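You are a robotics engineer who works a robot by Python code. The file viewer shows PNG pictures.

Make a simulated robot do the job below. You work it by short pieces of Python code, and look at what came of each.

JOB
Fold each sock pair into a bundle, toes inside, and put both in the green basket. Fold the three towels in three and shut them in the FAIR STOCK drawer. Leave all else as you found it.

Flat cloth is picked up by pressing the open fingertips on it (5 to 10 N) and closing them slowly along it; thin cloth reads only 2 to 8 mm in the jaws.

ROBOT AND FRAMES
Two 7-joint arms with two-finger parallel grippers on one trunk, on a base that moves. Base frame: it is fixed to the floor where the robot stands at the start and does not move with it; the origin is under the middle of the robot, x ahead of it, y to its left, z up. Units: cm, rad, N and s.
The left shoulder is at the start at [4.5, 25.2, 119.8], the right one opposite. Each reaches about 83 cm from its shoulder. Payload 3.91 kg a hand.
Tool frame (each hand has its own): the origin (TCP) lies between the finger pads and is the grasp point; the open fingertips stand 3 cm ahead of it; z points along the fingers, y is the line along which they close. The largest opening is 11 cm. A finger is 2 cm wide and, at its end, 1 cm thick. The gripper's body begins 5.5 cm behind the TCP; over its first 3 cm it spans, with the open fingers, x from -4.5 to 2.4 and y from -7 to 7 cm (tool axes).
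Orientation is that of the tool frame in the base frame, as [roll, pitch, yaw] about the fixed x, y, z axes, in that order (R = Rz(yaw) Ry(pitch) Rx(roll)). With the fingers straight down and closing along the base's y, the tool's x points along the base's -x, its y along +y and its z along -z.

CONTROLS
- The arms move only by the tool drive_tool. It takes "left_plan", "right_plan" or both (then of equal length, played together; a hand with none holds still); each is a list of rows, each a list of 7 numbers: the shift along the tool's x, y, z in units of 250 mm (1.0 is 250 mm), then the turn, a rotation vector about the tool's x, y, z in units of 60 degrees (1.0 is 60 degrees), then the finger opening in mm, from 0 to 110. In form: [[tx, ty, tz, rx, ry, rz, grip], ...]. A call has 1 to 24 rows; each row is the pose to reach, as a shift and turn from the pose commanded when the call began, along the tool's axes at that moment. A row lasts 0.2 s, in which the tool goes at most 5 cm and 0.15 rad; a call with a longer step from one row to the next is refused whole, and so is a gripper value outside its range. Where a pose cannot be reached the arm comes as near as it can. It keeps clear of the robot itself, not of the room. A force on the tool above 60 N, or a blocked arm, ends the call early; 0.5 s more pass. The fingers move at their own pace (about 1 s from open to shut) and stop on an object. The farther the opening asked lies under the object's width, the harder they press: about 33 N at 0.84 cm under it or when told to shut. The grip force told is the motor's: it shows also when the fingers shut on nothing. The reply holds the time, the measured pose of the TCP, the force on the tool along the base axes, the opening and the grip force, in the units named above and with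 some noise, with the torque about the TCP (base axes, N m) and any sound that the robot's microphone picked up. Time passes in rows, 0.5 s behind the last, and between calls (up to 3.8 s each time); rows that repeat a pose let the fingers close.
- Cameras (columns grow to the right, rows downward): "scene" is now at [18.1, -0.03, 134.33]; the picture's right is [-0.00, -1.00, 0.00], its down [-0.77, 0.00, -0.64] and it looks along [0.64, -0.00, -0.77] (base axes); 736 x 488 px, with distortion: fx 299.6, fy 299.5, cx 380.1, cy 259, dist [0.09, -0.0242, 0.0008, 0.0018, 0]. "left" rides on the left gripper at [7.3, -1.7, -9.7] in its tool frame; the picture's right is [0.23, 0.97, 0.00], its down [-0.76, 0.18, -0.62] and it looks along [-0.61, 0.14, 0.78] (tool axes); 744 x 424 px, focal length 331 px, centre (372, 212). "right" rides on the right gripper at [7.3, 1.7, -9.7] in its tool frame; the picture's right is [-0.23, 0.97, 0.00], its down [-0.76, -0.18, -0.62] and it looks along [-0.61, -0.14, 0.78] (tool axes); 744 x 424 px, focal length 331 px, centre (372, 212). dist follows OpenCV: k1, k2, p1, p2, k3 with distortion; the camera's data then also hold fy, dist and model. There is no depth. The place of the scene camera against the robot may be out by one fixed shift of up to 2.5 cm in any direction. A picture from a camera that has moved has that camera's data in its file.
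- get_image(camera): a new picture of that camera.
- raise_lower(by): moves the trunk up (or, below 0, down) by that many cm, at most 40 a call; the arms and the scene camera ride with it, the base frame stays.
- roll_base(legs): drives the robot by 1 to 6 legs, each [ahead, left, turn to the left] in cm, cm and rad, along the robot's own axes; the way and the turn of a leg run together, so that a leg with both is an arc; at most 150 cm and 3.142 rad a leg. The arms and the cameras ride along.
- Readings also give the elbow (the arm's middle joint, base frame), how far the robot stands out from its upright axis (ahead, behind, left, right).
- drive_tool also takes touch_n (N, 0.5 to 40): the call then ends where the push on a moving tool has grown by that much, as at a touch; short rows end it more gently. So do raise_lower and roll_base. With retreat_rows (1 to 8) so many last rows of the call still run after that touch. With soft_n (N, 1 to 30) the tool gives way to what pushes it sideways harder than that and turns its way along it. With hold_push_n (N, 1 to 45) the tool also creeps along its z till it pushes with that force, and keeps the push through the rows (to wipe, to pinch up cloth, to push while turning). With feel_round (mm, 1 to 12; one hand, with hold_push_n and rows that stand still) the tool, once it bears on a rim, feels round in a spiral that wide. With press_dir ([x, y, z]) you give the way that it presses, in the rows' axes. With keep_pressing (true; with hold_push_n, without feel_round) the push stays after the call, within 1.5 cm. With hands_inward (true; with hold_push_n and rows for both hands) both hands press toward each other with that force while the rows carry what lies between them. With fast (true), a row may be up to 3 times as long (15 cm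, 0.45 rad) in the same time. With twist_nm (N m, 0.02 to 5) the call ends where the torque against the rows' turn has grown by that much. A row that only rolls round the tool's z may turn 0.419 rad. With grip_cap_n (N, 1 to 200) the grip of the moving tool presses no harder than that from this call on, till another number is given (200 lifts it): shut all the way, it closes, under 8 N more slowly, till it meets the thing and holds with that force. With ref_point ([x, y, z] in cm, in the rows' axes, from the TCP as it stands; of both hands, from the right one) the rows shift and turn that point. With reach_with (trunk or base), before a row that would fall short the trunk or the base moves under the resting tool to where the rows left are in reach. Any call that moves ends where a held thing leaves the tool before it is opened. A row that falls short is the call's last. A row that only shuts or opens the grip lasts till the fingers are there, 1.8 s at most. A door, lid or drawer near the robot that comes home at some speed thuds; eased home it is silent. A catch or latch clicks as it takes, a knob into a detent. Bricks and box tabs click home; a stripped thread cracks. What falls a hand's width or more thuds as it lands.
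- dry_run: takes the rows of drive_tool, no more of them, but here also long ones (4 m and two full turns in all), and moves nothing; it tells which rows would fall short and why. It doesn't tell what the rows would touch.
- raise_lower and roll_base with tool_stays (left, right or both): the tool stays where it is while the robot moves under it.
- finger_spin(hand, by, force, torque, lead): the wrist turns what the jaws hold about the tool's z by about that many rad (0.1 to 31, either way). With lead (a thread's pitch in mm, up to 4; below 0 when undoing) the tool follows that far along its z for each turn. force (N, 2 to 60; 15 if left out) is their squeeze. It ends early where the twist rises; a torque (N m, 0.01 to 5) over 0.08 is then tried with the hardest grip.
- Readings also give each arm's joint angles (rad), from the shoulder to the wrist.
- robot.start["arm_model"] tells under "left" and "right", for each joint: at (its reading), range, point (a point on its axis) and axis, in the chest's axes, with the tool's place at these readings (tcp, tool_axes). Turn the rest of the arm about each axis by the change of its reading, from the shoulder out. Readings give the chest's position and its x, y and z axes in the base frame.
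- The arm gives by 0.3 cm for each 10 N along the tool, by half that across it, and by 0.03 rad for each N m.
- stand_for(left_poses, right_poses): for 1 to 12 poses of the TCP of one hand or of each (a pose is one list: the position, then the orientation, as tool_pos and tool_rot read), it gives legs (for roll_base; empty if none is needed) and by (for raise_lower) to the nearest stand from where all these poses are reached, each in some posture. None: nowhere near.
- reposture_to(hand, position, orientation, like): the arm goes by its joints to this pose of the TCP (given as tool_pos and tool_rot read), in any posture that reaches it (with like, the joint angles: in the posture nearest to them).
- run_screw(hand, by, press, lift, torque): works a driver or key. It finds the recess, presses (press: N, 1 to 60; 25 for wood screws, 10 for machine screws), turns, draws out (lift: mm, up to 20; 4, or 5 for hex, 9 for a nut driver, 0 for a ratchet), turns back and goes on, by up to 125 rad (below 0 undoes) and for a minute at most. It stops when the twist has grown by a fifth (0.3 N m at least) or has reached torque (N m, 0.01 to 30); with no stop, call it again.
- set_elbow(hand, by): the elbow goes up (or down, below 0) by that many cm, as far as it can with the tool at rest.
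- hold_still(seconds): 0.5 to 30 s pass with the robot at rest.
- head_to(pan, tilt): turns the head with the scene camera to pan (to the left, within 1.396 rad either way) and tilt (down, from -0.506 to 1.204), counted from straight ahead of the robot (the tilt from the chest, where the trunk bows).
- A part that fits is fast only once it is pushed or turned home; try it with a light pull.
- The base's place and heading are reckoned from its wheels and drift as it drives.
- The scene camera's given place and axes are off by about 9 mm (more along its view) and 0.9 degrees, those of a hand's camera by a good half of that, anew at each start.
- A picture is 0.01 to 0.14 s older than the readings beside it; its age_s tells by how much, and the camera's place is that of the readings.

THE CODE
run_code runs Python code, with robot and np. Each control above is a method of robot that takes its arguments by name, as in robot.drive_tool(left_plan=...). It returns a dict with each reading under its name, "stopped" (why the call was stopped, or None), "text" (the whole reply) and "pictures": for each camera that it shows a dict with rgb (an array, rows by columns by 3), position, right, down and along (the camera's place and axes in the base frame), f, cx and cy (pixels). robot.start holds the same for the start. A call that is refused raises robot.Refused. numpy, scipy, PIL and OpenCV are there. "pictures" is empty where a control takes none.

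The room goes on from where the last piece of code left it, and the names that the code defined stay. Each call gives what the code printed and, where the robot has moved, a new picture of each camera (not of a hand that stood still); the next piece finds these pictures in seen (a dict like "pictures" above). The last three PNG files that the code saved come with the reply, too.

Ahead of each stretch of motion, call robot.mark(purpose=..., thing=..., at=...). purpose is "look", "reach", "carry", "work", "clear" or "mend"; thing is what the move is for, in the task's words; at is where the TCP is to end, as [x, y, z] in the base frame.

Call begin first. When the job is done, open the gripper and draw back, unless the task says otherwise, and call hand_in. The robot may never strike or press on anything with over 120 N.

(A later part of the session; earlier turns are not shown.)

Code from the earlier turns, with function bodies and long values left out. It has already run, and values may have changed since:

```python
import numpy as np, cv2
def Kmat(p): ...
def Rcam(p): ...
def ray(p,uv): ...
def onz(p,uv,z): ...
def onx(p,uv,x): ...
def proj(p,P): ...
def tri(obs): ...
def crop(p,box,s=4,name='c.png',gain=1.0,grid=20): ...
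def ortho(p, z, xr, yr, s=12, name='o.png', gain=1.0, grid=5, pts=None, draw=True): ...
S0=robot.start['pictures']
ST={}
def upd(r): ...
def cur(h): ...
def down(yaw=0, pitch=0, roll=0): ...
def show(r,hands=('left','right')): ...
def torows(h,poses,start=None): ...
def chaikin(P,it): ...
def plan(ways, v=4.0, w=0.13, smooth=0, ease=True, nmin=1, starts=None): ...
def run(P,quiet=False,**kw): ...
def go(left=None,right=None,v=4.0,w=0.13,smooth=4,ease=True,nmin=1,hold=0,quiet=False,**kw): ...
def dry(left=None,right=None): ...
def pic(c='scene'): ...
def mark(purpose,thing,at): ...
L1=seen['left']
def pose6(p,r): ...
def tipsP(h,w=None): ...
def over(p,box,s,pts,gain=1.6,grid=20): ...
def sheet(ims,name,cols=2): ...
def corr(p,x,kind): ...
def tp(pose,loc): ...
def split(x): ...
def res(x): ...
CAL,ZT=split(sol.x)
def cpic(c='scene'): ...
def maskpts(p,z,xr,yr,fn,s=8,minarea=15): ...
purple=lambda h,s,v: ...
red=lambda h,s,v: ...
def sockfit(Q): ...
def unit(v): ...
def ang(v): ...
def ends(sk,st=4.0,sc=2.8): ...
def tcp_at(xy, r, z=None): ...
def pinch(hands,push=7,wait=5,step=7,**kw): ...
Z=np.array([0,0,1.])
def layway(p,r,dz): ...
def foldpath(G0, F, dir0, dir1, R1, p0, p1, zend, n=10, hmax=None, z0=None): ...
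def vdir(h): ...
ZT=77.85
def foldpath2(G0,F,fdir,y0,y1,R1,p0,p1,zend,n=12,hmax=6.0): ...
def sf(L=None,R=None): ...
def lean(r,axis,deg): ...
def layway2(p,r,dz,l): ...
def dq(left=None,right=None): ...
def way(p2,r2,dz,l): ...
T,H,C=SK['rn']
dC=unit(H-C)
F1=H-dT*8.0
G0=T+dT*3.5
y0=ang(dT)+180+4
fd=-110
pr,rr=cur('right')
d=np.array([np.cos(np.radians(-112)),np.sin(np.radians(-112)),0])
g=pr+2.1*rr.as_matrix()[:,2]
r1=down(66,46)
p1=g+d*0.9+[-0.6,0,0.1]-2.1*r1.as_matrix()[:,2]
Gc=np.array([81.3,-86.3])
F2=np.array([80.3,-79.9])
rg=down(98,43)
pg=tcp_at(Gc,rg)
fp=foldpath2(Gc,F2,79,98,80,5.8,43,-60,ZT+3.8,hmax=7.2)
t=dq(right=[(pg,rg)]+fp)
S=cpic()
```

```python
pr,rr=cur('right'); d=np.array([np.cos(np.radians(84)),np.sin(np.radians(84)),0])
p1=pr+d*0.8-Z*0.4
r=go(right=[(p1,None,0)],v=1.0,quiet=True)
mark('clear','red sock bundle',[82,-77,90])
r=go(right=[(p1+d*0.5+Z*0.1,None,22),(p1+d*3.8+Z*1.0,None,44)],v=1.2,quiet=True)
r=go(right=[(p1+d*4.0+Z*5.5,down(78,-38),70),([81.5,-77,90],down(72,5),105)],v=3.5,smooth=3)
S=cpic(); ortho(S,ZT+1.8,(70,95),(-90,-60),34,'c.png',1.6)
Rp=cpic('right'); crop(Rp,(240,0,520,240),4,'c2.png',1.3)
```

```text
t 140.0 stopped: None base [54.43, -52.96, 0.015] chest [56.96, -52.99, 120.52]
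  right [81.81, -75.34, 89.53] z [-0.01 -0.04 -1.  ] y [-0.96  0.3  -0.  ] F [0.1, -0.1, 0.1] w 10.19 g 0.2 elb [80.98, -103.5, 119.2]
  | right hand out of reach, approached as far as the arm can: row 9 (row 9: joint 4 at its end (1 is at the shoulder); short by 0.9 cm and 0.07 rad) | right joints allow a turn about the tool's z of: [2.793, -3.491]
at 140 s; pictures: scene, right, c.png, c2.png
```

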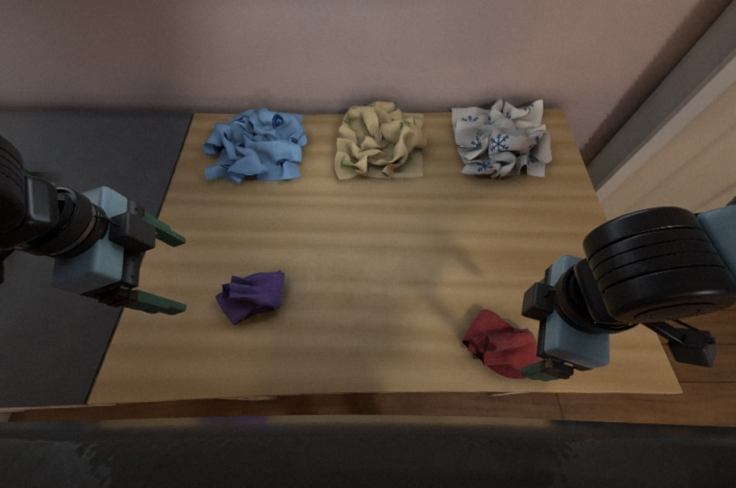

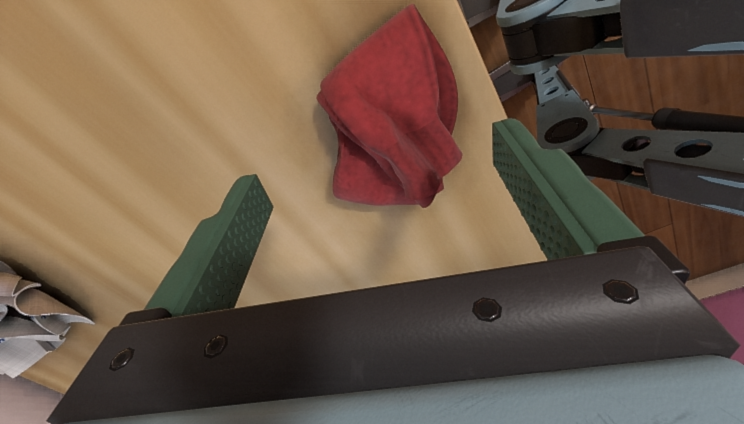

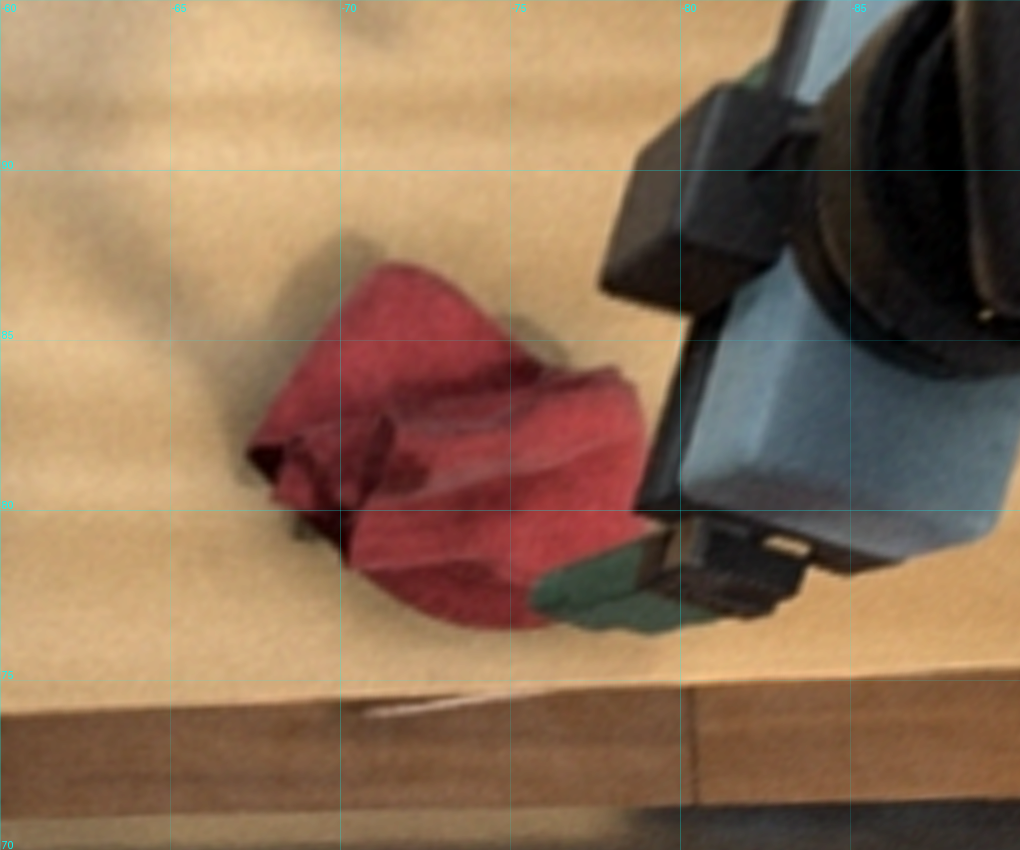

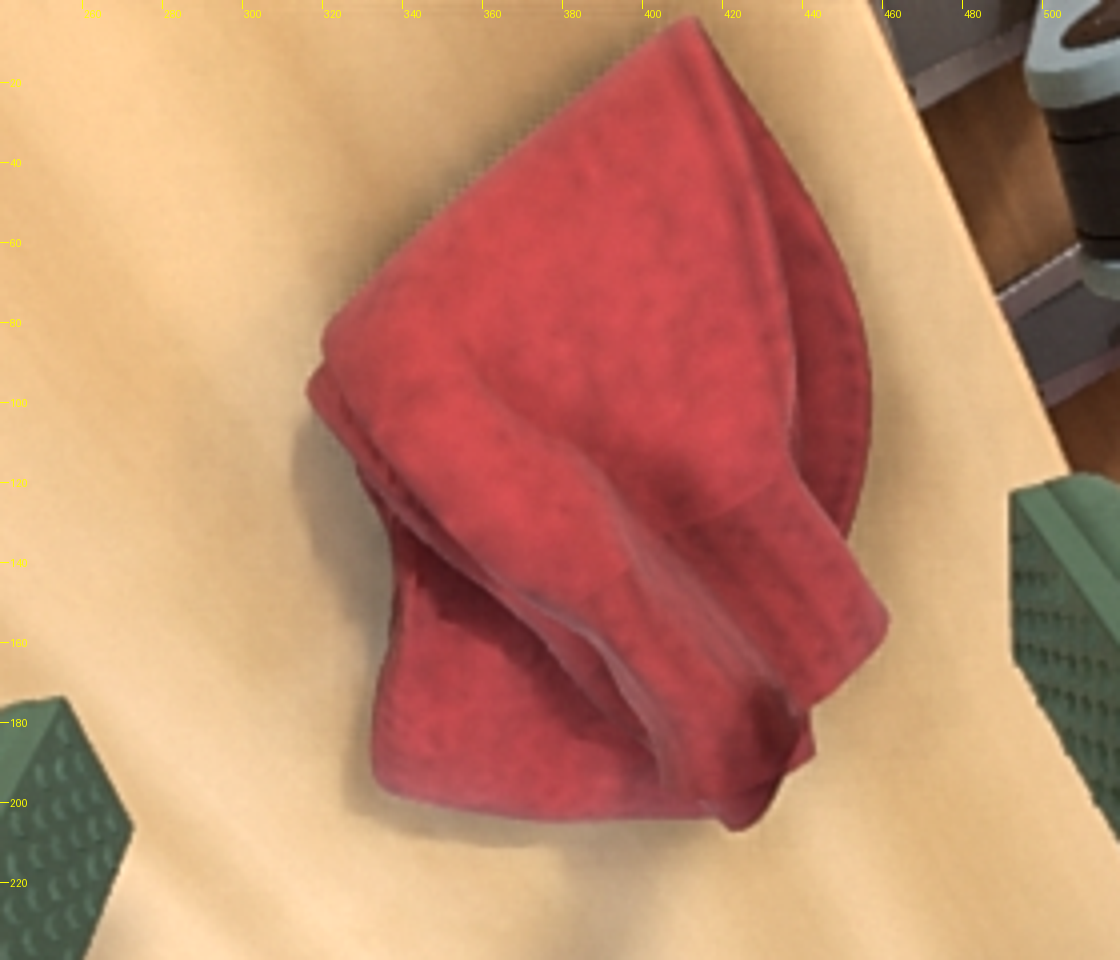

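```python
rl=down(-72,0); rr=down(76,-3)
pl=tcp_at([88.6,-30.4],rl); pr=tcp_at([81.0,-74.0],rr)
mark('reach','sock bundles',pl)
r=go(left=[(pl+Z*6,rl,104),(pl+Z*0.4,rl,104)],right=[(pr+Z*6,rr,104),(pr+Z*0.7,rr,104)],v=2.5,smooth=2)
P={}
for h in('left','right'):
    p,q=cur(h); P[h]=[(p,q,104.)]*2+[(p,q,float(g)) for g in (88,72,58,46,36,28)]
r=run(P,hold_push_n=2.5)
```

```text
t 141.9 stopped: None base [54.43, -52.96, 0.015] chest [56.95, -52.99, 120.52]
  left [88.57, -30.35, 81.28] z [-0.  0. -1.] y [ 0.95  0.31 -0.  ] F [-0.1, 0.3, 0.0] w 10.47 g 0.0 elb [80.3, -3.5, 112.99]
  right [80.96, -73.85, 81.59] z [-0.01 -0.05 -1.  ] y [-0.97  0.24 -0.  ] F [-0.1, 0.0, -0.3] w 10.5 g 0.0 elb [83.7, -100.31, 114.39]
  | left joints allow a turn about the tool's z of: [3.316, -2.967] | right joints allow a turn about the tool's z of: [2.793, -3.491]
t 145.0 stopped: None base [54.43, -52.96, 0.015] chest [56.94, -52.99, 120.52]
  left [88.6, -30.43, 80.84] z [ 0. -0. -1.] y [ 0.95  0.31 -0.  ] F [0.3, 0.4, 3.1] w 2.74 g 0.3 elb [80.3, -3.6, 112.71]
  right [81.02, -73.87, 81.3] z [-0.01 -0.05 -1.  ] y [-0.97  0.24  0.  ] F [-0.1, -0.4, 2.3] w 2.72 g 1.7 elb [83.7, -100.3, 114.31]
  | left joints allow a turn about the tool's z of: [3.316, -3.665] | right joints allow a turn about the tool's z of: [2.793, -3.491]
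at 145 s; pictures: scene, right, left
```

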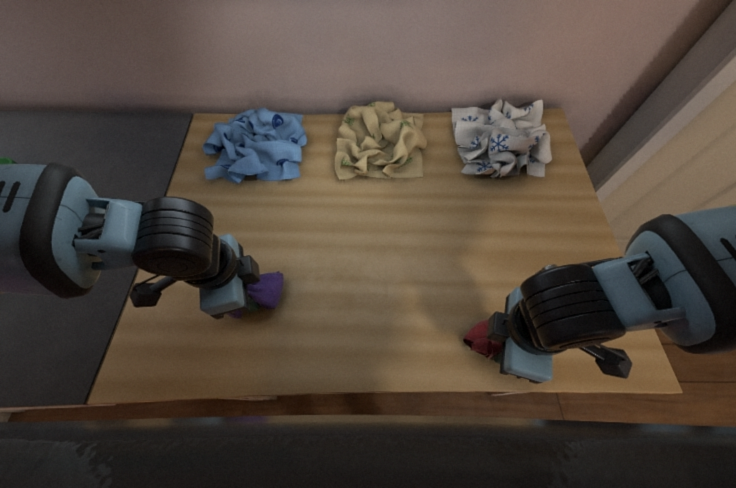

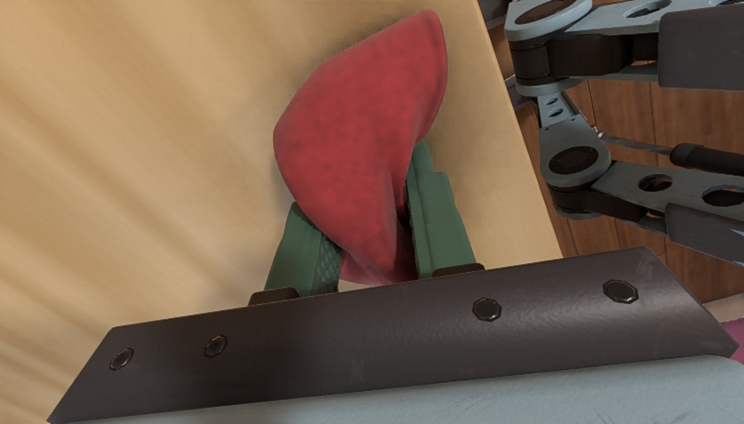

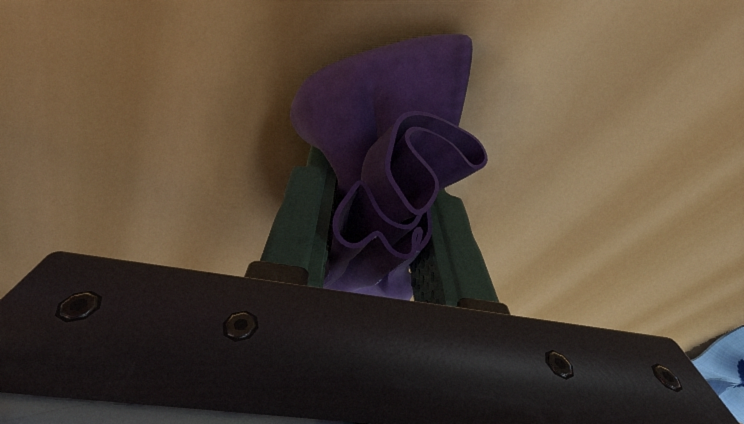

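```python
r=go(left=[(None,None,0)],right=[(None,None,0)],nmin=1,hold=1,grip_cap_n=5)
mark('carry','sock bundles',[88.6,-30.4,94])
r=go(left=[([89,-32,94],down(-65,0))],right=[([89,-72,94],down(70,0))],v=2.5)
S=cpic(); crop(S,(60,160,700,420),2.2,'c.png',1.5,50)
```

```text
t 146.2 stopped: None base [54.43, -52.96, 0.015] chest [56.95, -53.0, 120.52]
  left [88.55, -30.44, 80.84] z [-0.  0. -1.] y [ 0.95  0.31 -0.  ] F [-1.6, 0.2, 3.3] w 1.85 g 4.9 elb [80.43, -3.69, 112.69]
  right [80.97, -73.93, 81.29] z [-0.01 -0.05 -1.  ] y [-0.97  0.24 -0.  ] F [0.2, -0.1, 0.8] w 1.96 g 3.0 elb [83.61, -100.3, 114.2]
  | left joints allow a turn about the tool's z of: [3.316, -3.665] | right joints allow a turn about the tool's z of: [2.793, -3.491]
t 148.4 stopped: None base [54.43, -52.96, 0.015] chest [56.96, -53.0, 120.53]
  left [89.01, -31.97, 93.9] z [ 0.  0. -1.] y [0.9  0.43 0.  ] F [0.0, 0.3, -0.2] w 1.6 g 5.3 elb [80.5, -2.8, 118.39]
  right [89.04, -72.01, 93.98] z [-0.01  0.   -1.  ] y [-0.94  0.34  0.01] F [0.2, 0.0, -0.3] w 1.6 g 6.1 elb [83.6, -101.0, 122.0]
  | left joints allow a turn about the tool's z of: [3.142, -2.793] | right joints allow a turn about the tool's z of: [2.793, -3.142]
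at 149 s; pictures: scene, right, left, c.png
```

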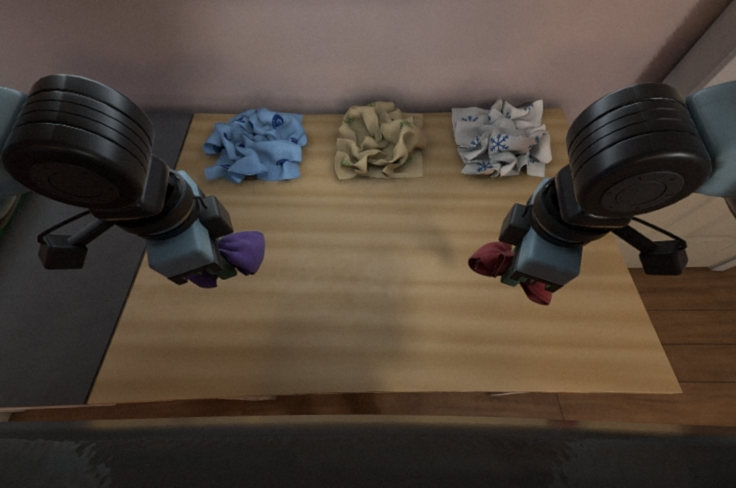

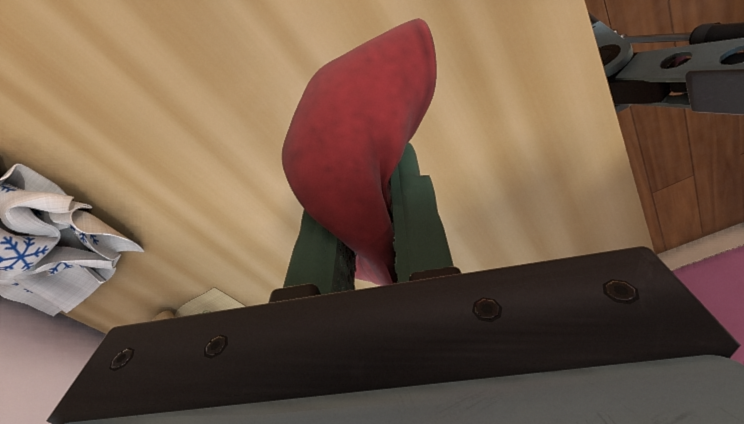

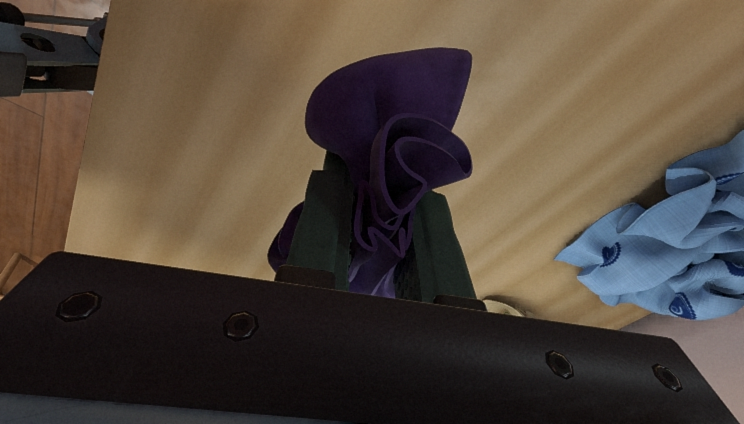

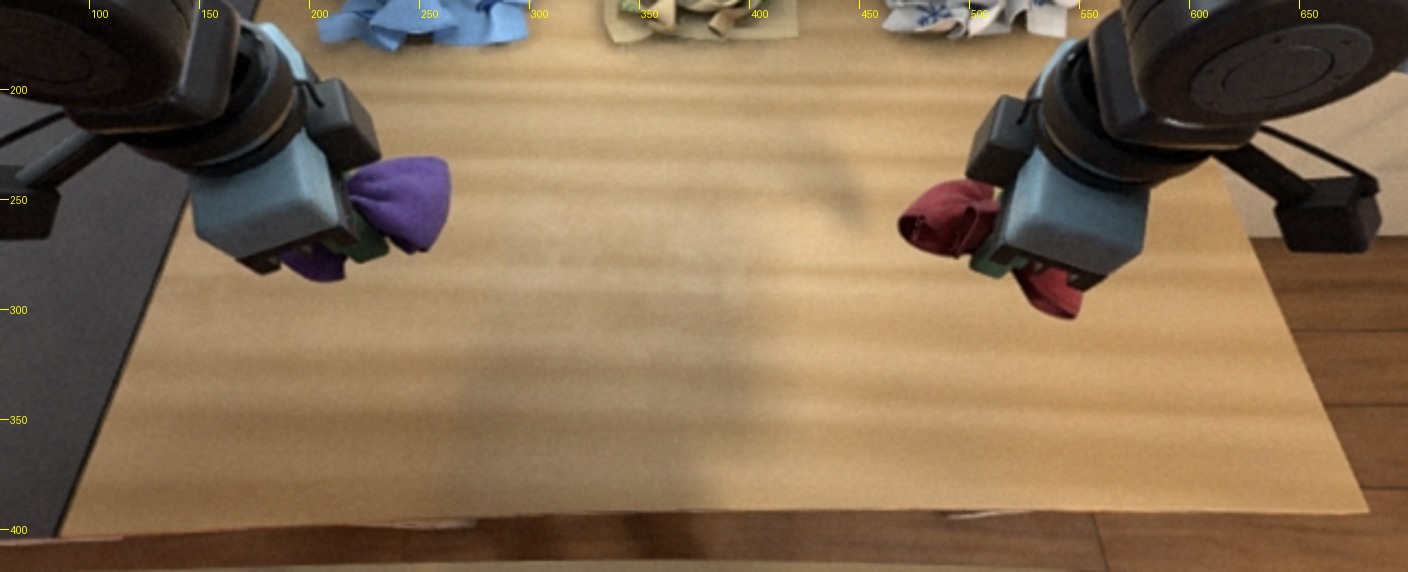

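```python
S0c=corr(S0['scene'],CAL['scene'],'scene')
print('junction',onz(S0c,[417.5,238.5],ZT),'back',onz(S0c,[398,118],ZT),'left',onz(S0c,[[33,251],[149,120]],ZT))
print('basket base',onz(S0c,[[228,224],[317,221],[324,146]],ZT))
for z in(84,85,86): print('rim',z,onz(S0c,[[218,210],[314,208],[323,133],[250,134]],z).round(1).tolist())
L1c=corr(L1,CAL['left'],'left'); R0c=corr(S0['right'],CAL['right'],'right')
print('handle L',tri([(S0c,[276,268]),(L1c,[308,261])]))
print('handle R',tri([(S0c,[324,266]),(L1c,[225,252]),(R0c,[631,110])]))
print('bar L',tri([(S0c,[276,278]),(L1c,[307,245])]),'bar R',tri([(S0c,[323,275.5]),(L1c,[225,237]),(R0c,[636,80])]))
print('drawer corner',tri([(S0c,[206,277.5]),(L1c,[423,263])]),tri([(S0c,[393,270]),(L1c,[182,237]),(R0c,[441,145])]))
print('wall base',onz(S0c,[[208,310],[135,487]],8), ST['stands out'])
```

```text
junction [ 72.52 -10.82  77.85] back [136.13  -7.98  77.85] left [[ 67.79  77.84  77.85]
 [130.61  82.12  77.85]]
basket base [[ 77.35  38.04  77.85]
 [ 78.81  15.44  77.85]
 [116.01  17.98  77.85]]
rim 84 [[75.7, 37.4, 84.0], [76.8, 14.9, 84.0], [112.9, 17.0, 84.0], [111.4, 39.5, 84.0]]
rim 85 [[74.5, 36.7, 85.0], [75.7, 14.6, 85.0], [111.0, 16.6, 85.0], [109.5, 38.7, 85.0]]
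rim 86 [[73.4, 35.9, 86.0], [74.5, 14.2, 86.0], [109.1, 16.3, 86.0], [107.6, 37.8, 86.0]]
handle L (array([71.31, 27.34, 67.04]), [0.06321954870109758, 0.0632195487010798])
handle R (array([71.93, 14.44, 67.55]), [0.2824519674163504, 0.24810117973744875, 0.4809096670071093])
bar L (array([68.24, 26.77, 66.55]), [0.07439790574649532, 0.07439790574650346]) bar R (array([68.92, 14.43, 67.17]), [0.3071850617102747, 0.19122393280817399, 0.43276517134891035])
drawer corner (array([70.37, 46.96, 64.08]), [0.04215438986550993, 0.04215438986551948]) (array([84.71, -3.25, 49.85]), [2.710520017476182, 4.02406912321614, 2.54156302802246])
wall base [[92.9  78.47  8.  ]
 [29.24 76.53  8.  ]] [41.0, 28.0, 56.0, 56.0]
at 149 s; pictures: none, as the robot has not moved
```

```python
mark('carry','sock bundles',[103,29,94])
r=upd(robot.roll_base(legs=[[-16,6,0.03],[1.5,46,0],[7,13,0]])); show(r); print(r['stands out'])
S=cpic(); ortho(S,ZT,(55,140),(-20,85),12,'c.png',1.4)
```

```text
t 172.5 stopped: None base [44.98, 9.01, 0.038] chest [47.3, 9.13, 120.53]
  left [79.01, 30.68, 93.85] z [ 0. -0. -1.] y [0.9  0.44 0.  ] F [0.0, 0.2, 0.0] w 1.57 g 5.7 elb [70.0, 59.69, 118.4]
  right [79.72, -9.36, 93.93] z [-0.01  0.   -1.  ] y [-0.95  0.32  0.01] F [0.0, 0.2, 0.2] w 1.6 g 6.3 elb [74.7, -38.52, 122.0]
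[41.0, 28.0, 57.0, 56.0]
at 172 s; pictures: scene, right, left, c.png
```

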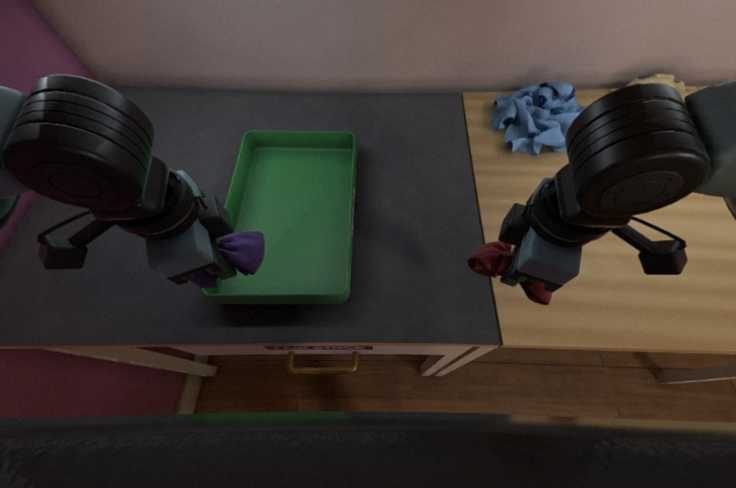

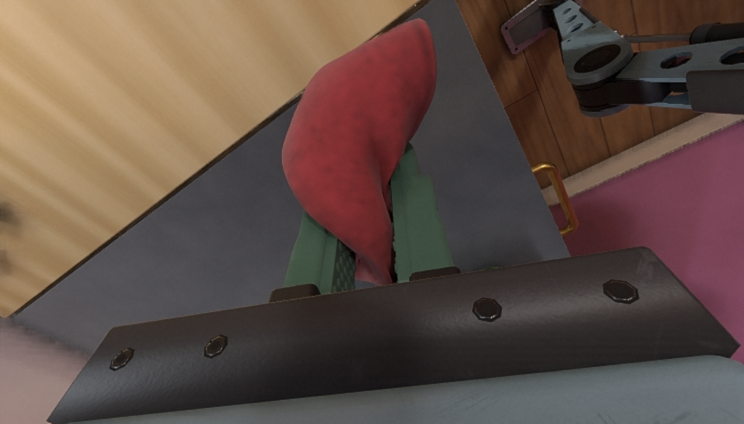

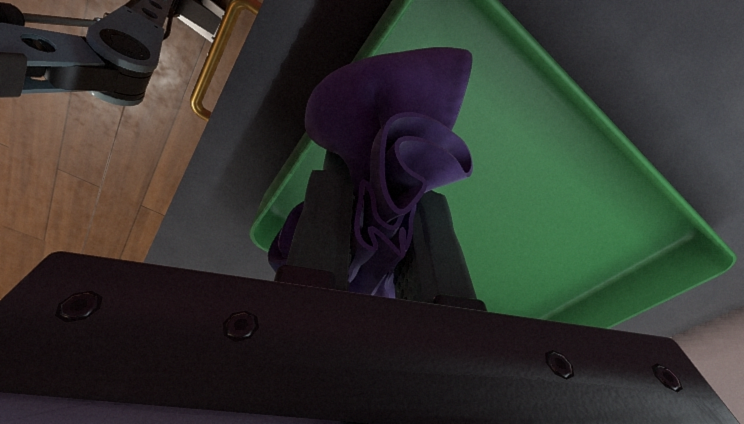

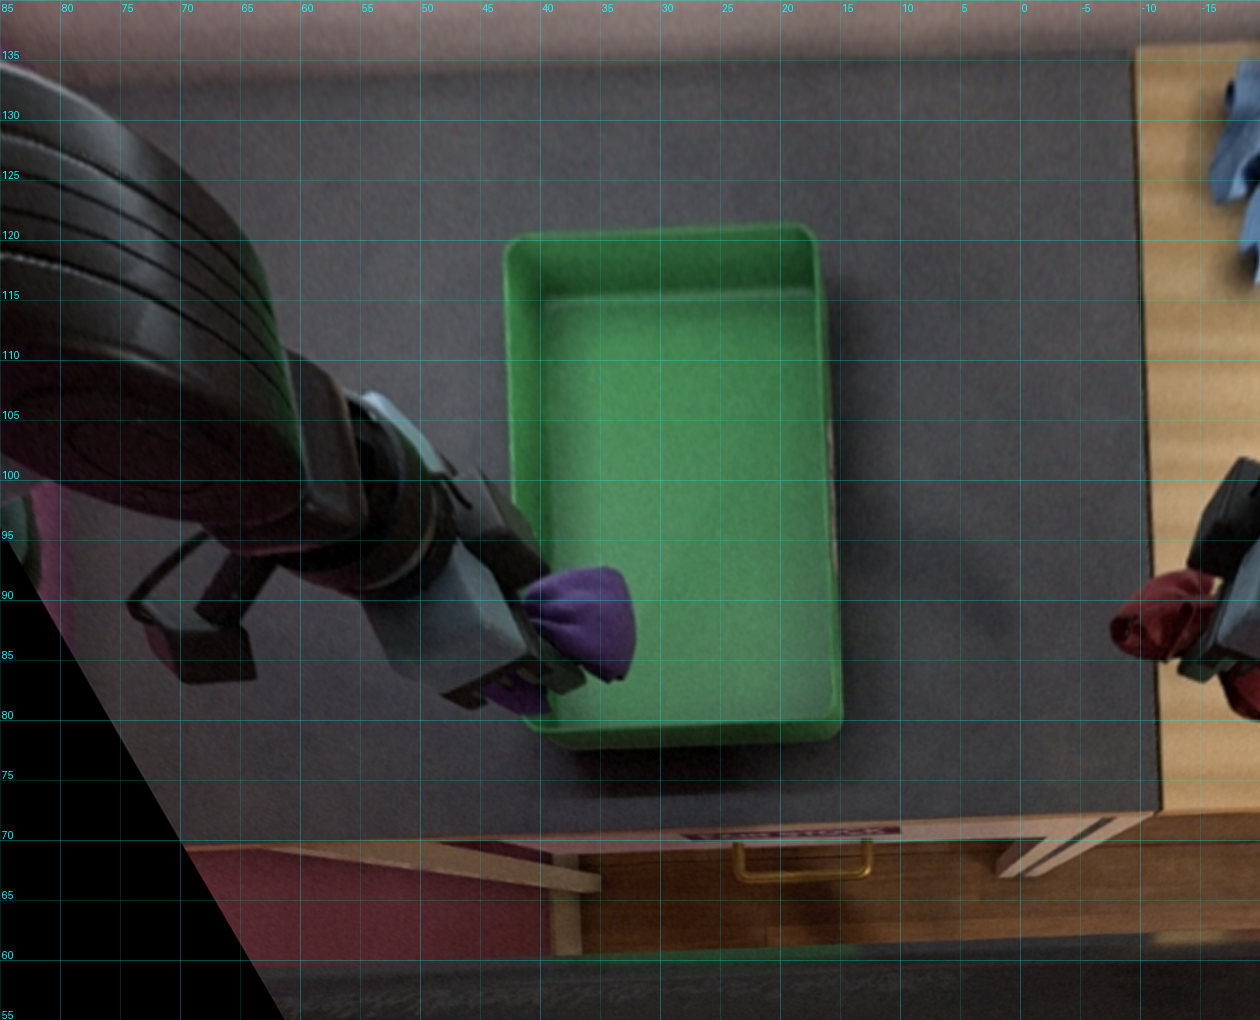

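```python
rl=down(-55,12); pl=tcp_at([103.5,28],rl,ZT+0.7)
rr=down(70,15); pr=tcp_at([87.5,25.5],rr,ZT+1.0)
print(dq(left=[(pl+Z*10,rl),(pl,rl)])); print(dq(right=[(pr+Z*10,rr),(pr,rr)],left=[([80,48,95],down(-40,10))]*2))
mark('carry','purple sock bundle',pl)
r=go(left=[(pl+[-2,0,10],rl),(pl,rl)],v=3.2,smooth=5)
mark('clear','purple sock bundle',pl+Z*10)
r=go(left=[(None,None,45),(pl+Z*0.5,None,78)],nmin=4,quiet=True,grip_cap_n=200)
r=go(left=[(pl+Z*10,None,80),([80,46,96],down(-40,10),80)],v=4,smooth=5)
S=cpic(); ortho(S,ZT+1.5,(72,122),(10,50),22,'c.png',1.5)
```

```text
OK
OK
t 175.1 stopped: None base [44.99, 9.03, 0.038] chest [47.29, 9.09, 120.49]
  left [103.09, 28.47, 81.75] z [ 0.12 -0.17 -0.98] y [ 0.82  0.57 -0.  ] F [0.1, 0.1, 0.1] w 1.57 g 5.0 elb [77.1, 48.5, 110.61]
  | left joints allow a turn about the tool's z of: [2.618, -3.316]
t 179.1 stopped: None base [44.99, 9.03, 0.038] chest [47.26, 9.09, 120.57]
  left [79.9, 46.0, 95.96] z [ 0.13 -0.12 -0.98] y [ 0.64  0.77 -0.  ] F [0.1, 0.0, -0.2] w 8.09 g 0.1 elb [53.58, 67.31, 119.1]
  | left joints allow a turn about the tool's z of: [2.967, -2.793]
at 179 s; pictures: scene, left, c.png
```

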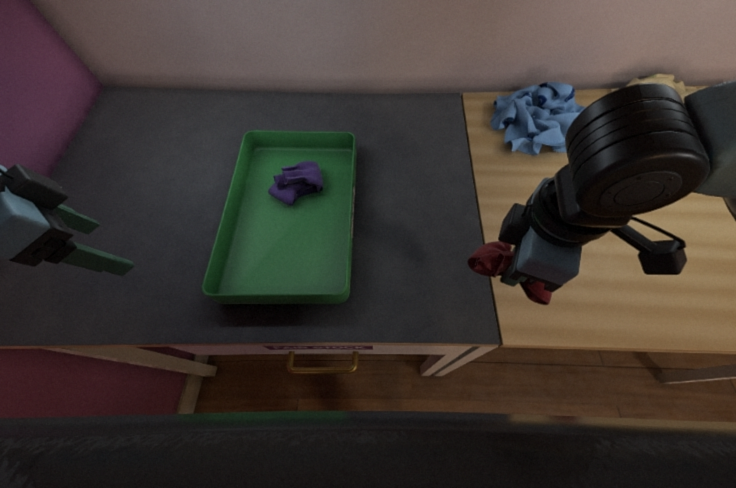

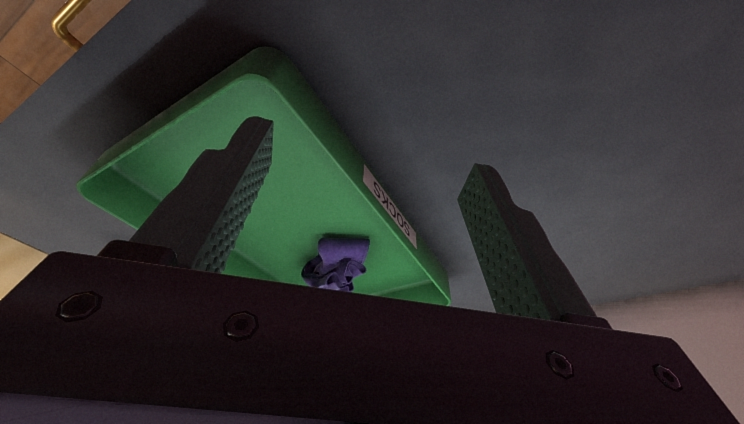

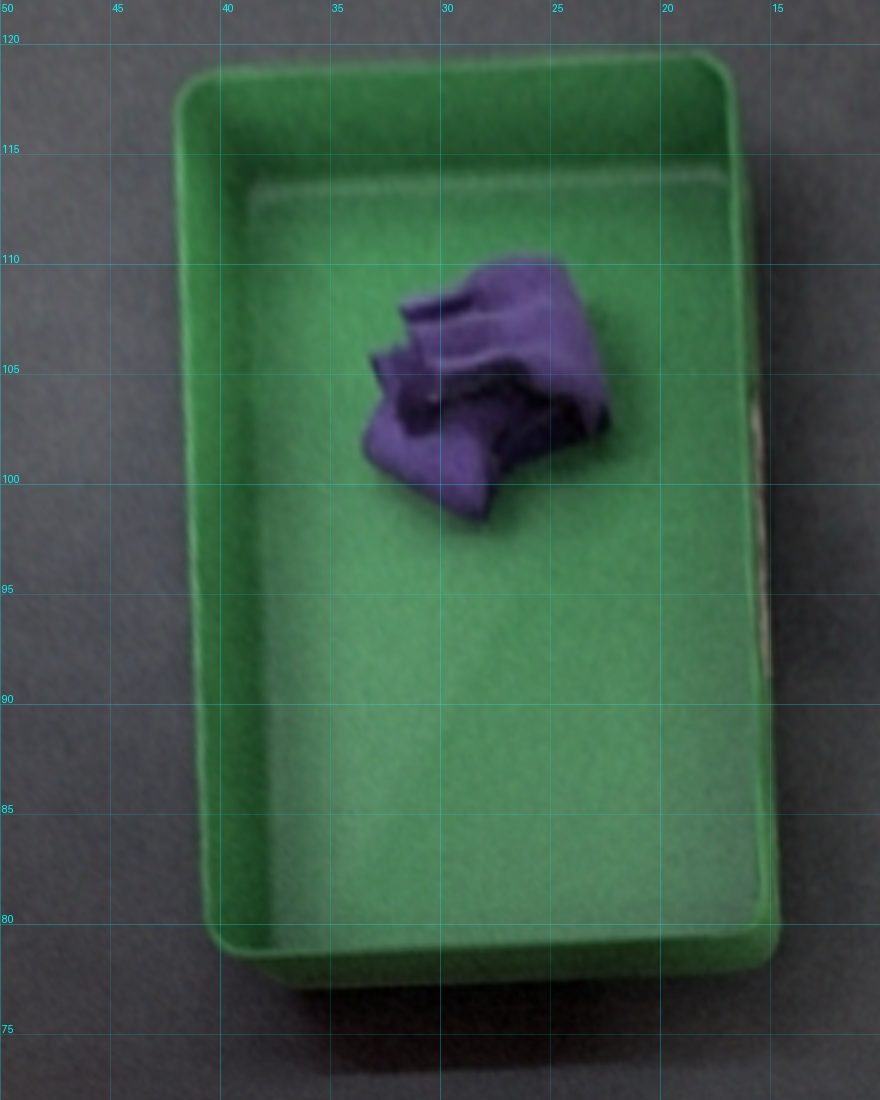

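```python
rr=down(72,12); pr=tcp_at([88,26],rr,ZT+1.0)
mark('carry','red sock bundle',pr)
r=go(right=[(pr+[-1,-1,10.5],rr),(pr,rr)],v=3.4,smooth=5)
mark('clear','red sock bundle',pr+Z*11)
r=go(right=[(None,None,45),(pr+Z*0.5,None,80)],nmin=4,quiet=True,grip_cap_n=200)
r=go(right=[(pr+Z*9,None,80),(pr+[-2,-8,12],down(50,12),80)],v=4,smooth=4)
S=cpic(); ortho(S,ZT+1.5,(72,122),(10,50),22,'c.png',1.5)
Rp=cpic('right'); crop(Rp,(60,0,660,300),2.4,'c2.png',1.4,50)
```

```text
t 182.4 stopped: None base [44.99, 9.03, 0.038] chest [47.24, 9.09, 120.58]
  right [87.8, 25.41, 82.05] z [ 0.07  0.2  -0.98] y [-0.95  0.31 -0.  ] F [0.6, 0.0, 2.9] w 1.6 g 6.2 elb [81.01, -6.81, 111.19]
  | right joints allow a turn about the tool's z of: [2.793, -3.142]
t 185.4 stopped: None base [44.99, 9.03, 0.038] chest [47.24, 9.1, 120.63]
  right [85.93, 17.41, 94.07] z [ 0.13  0.16 -0.98] y [-0.77  0.64  0.01] F [-0.3, 0.1, 0.4] w 8.04 g 0.0 elb [83.39, -15.69, 119.51]
  | right joints allow a turn about the tool's z of: [2.618, -3.84]
at 185 s; pictures: scene, right, c.png, c2.png
```

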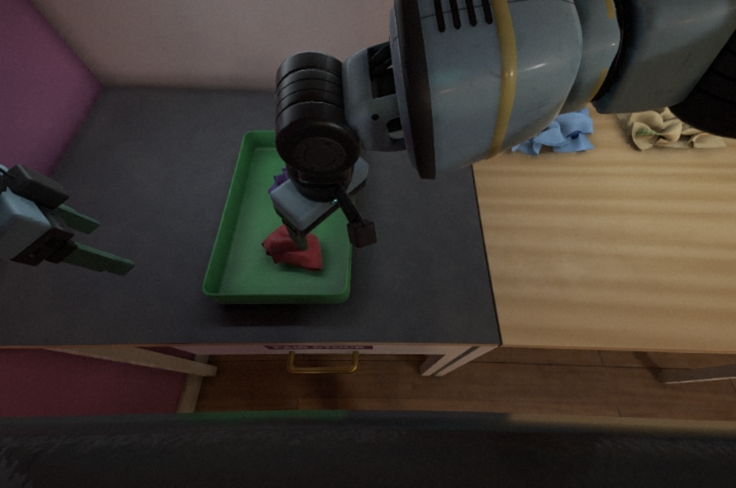

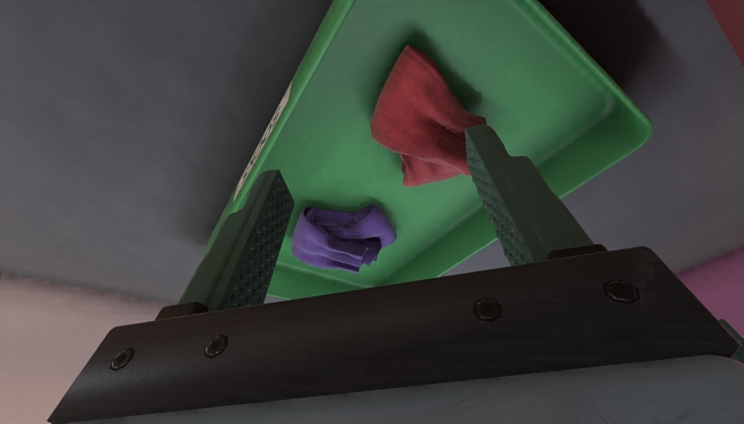

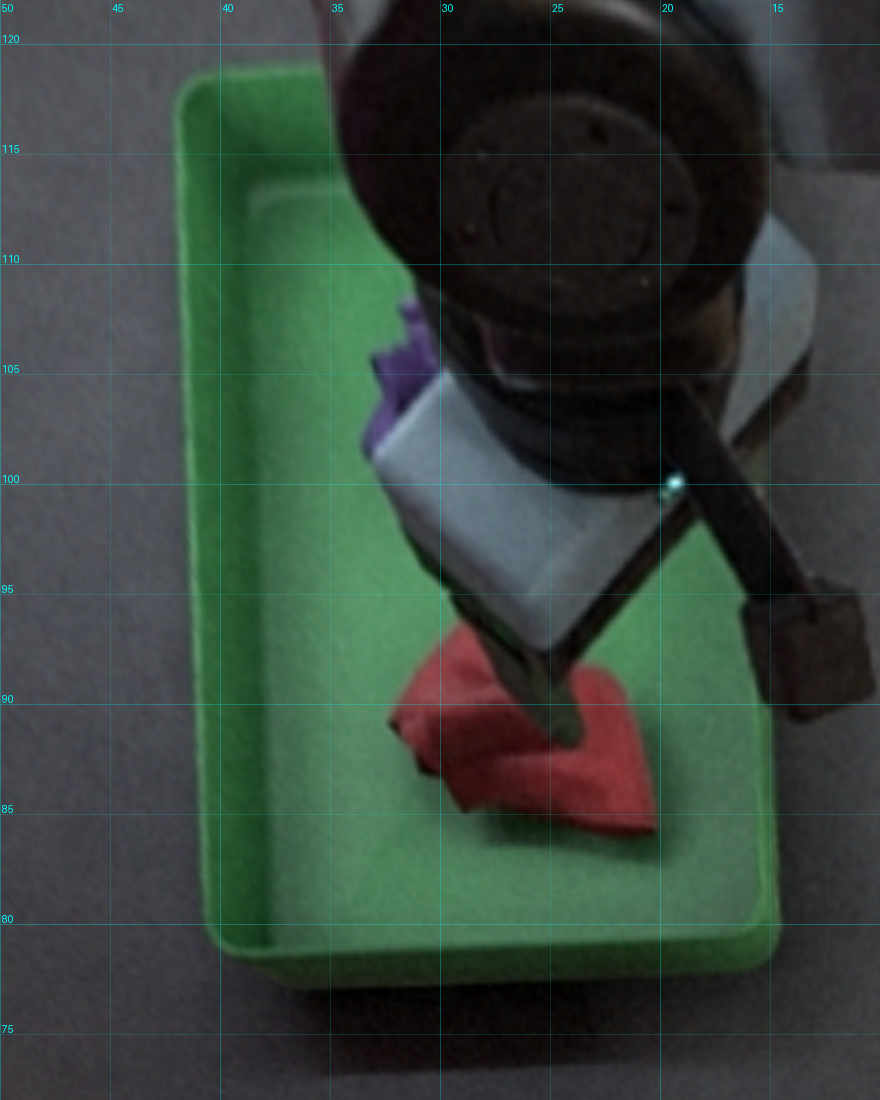

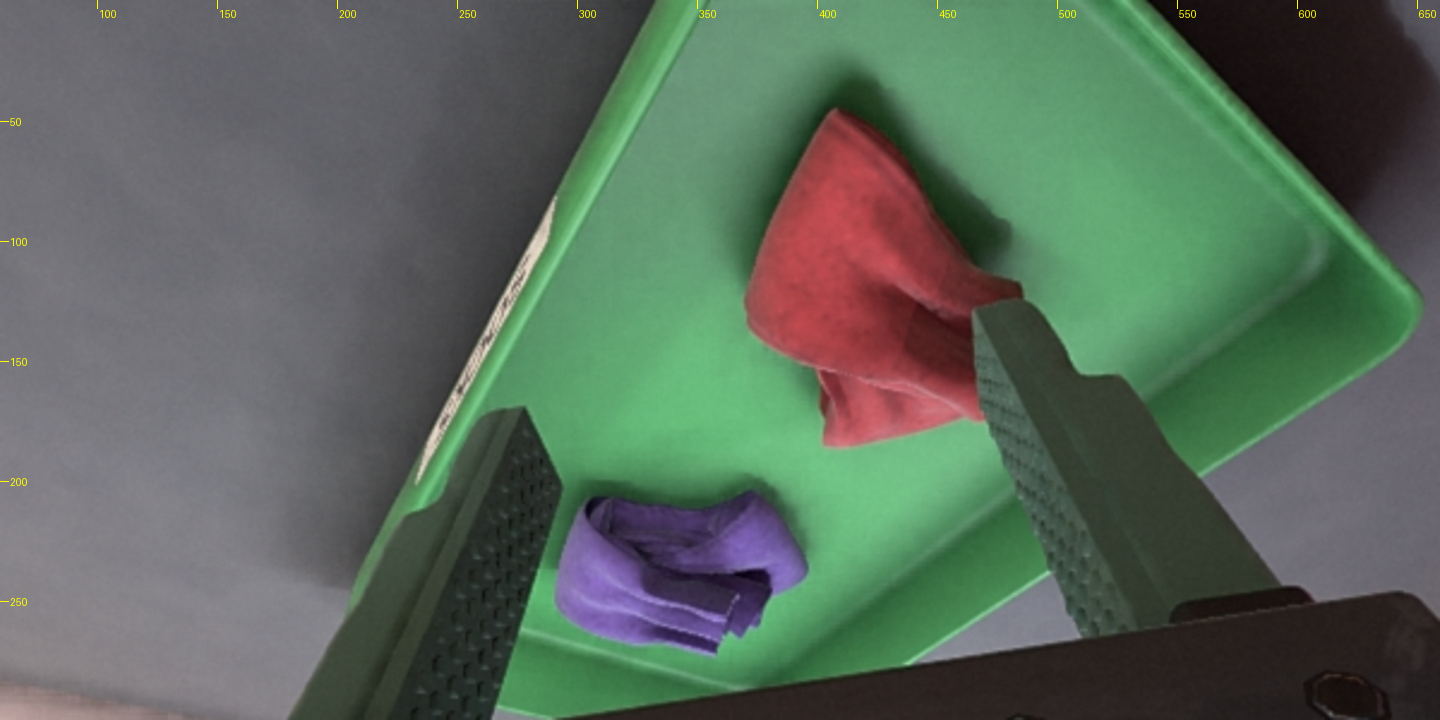

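```python
Sb=cpic()
mark('reach','FAIR STOCK drawer',[66,20.5,68])
r=upd(robot.roll_base(legs=[[-26,-5,0.005]])); show(r); print(r['stands out'])
Sc=cpic(); crop(Sb,(260,330,400,390),8,'c.png',1.6,10); crop(Sc,(220,170,400,270),8,'c2.png',1.6,10)
```

```text
t 187.9 stopped: None base [19.37, 3.08, 0.046] chest [21.89, 3.3, 120.62]
  left [54.35, 40.3, 95.99] z [ 0.13 -0.11 -0.98] y [ 0.64  0.77 -0.  ] F [0.1, 0.2, 0.0] w 8.09 g 0.0 elb [27.9, 61.5, 119.1]
  right [60.49, 11.83, 94.06] z [ 0.13  0.16 -0.98] y [-0.77  0.64  0.  ] F [0.0, 0.0, 0.5] w 8.04 g 0.1 elb [58.19, -21.28, 119.58]
[47.0, 28.0, 65.0, 32.0]
at 188 s; pictures: scene, right, left, c.png, c2.png
```

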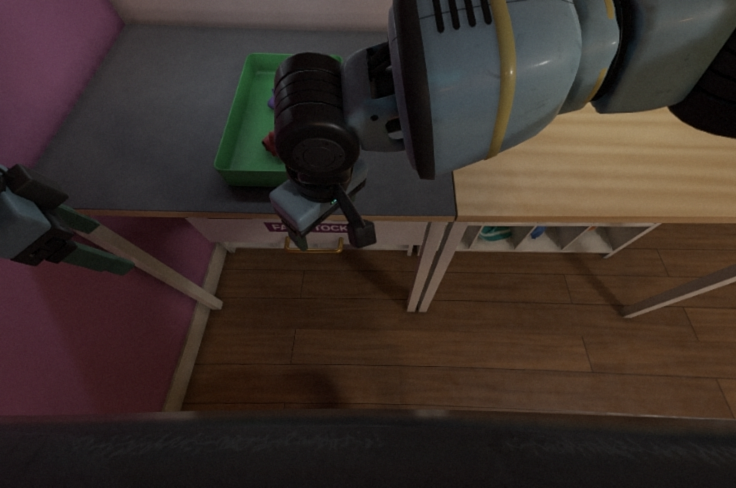

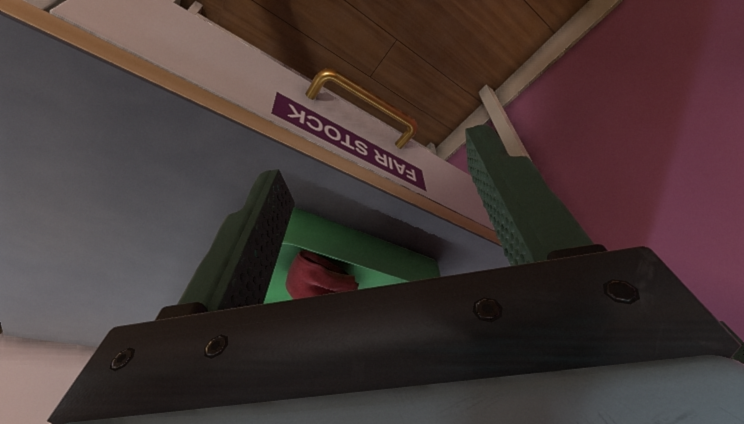

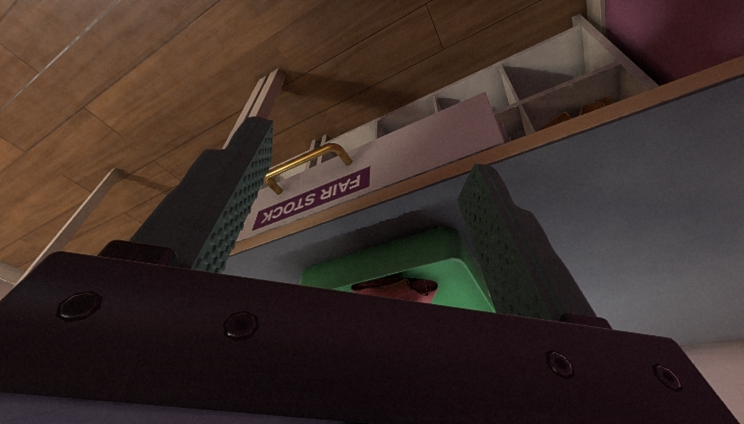

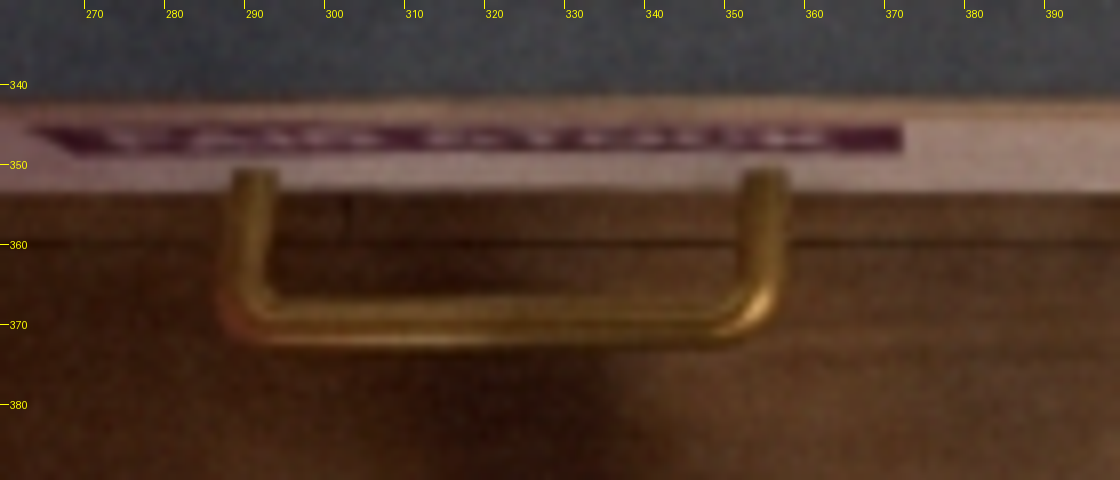

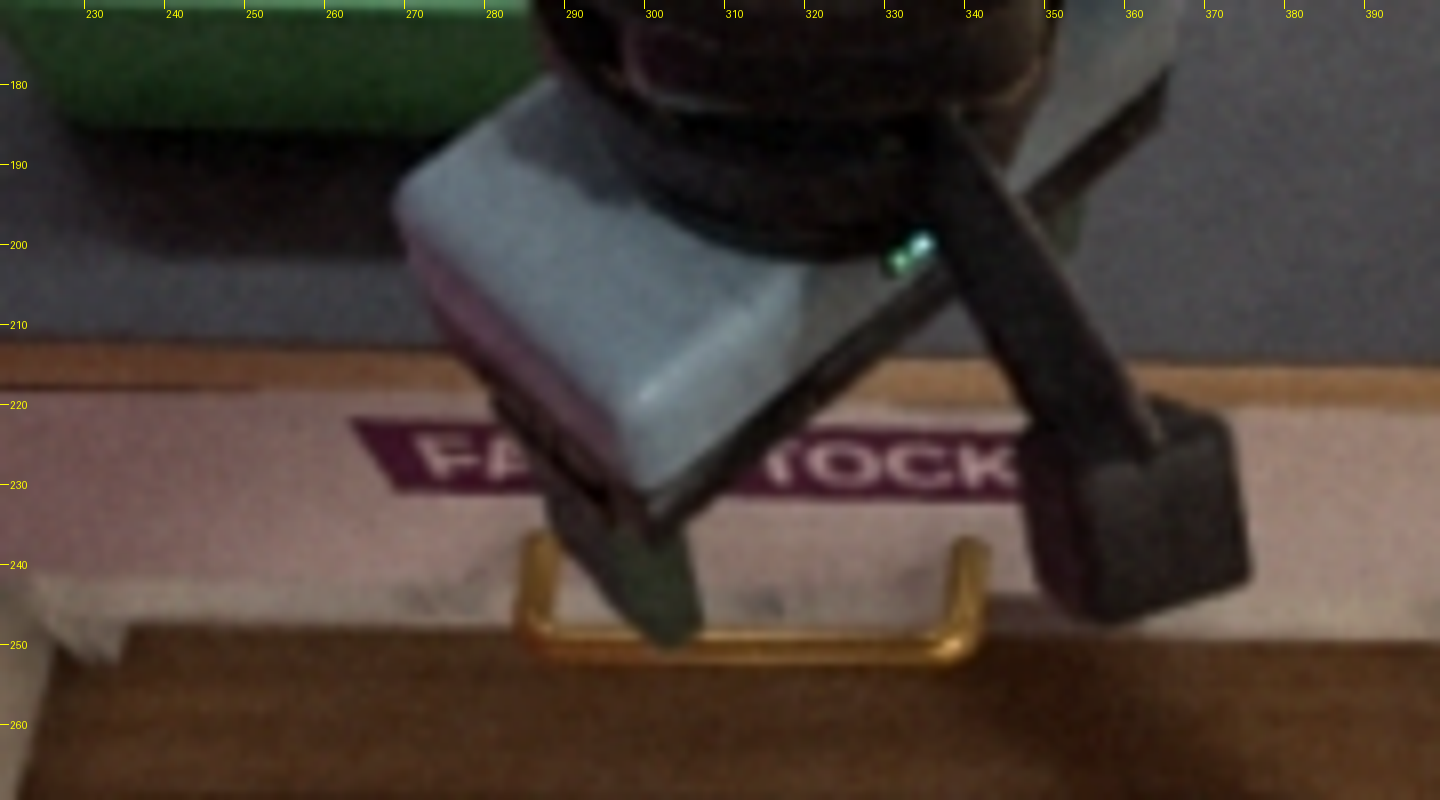

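```python
Lc,Rc=cpic('left'),cpic('right')
o1=tri([(Sc,[287.5,237.5]),(Lc,[349.5,163]),(Rc,[400,144])]); o2=tri([(Sc,[341,238]),(Lc,[279,191]),(Rc,[311,96])])
b1=tri([(Sc,[286.5,249]),(Lc,[336,147]),(Rc,[411,126])]); b2=tri([(Sc,[339,250]),(Rc,[324,73])])
print(o1,o2,b1,b2)
print('edge',onz(Sc,[[90,209],[455,215.5]],ZT))
HB=(b1[0]+b2[0])/2; print(HB)
hd=2.6; fw=np.array([np.cos(np.radians(hd)),np.sin(np.radians(hd)),0])
rh=down(-90+hd,0,70); zt=rh.as_matrix()[:,2]; ph=HB-zt*1.2
print(dq(left=[(ph-zt*12+[0,8,8],down(-70,0,45)),(ph-zt*7,rh),(ph,rh),(ph-fw*15,rh),(ph-fw*30,rh)],right=[([55,-25,95],down(20,0))]*5))
```

```text
(array([71.77, 26.53, 67.82]), [0.20601214719405347, 0.09821293971404911, 0.1252603733708716]) (array([72.24, 13.78, 67.87]), [0.2110733465246775, 0.089307254868142, 0.2761610315304526]) (array([68.88, 26.13, 67.49]), [0.19125065721176693, 0.017951654511501196, 0.1873415996715861]) (array([71.  , 14.55, 63.98]), [0.186886096247257, 0.18688609624727026])
edge [[ 70.42  62.37  77.85]
 [ 72.97 -11.38  77.85]]
[69.94 20.34 65.73]
OK
at 188 s; pictures: scene
```

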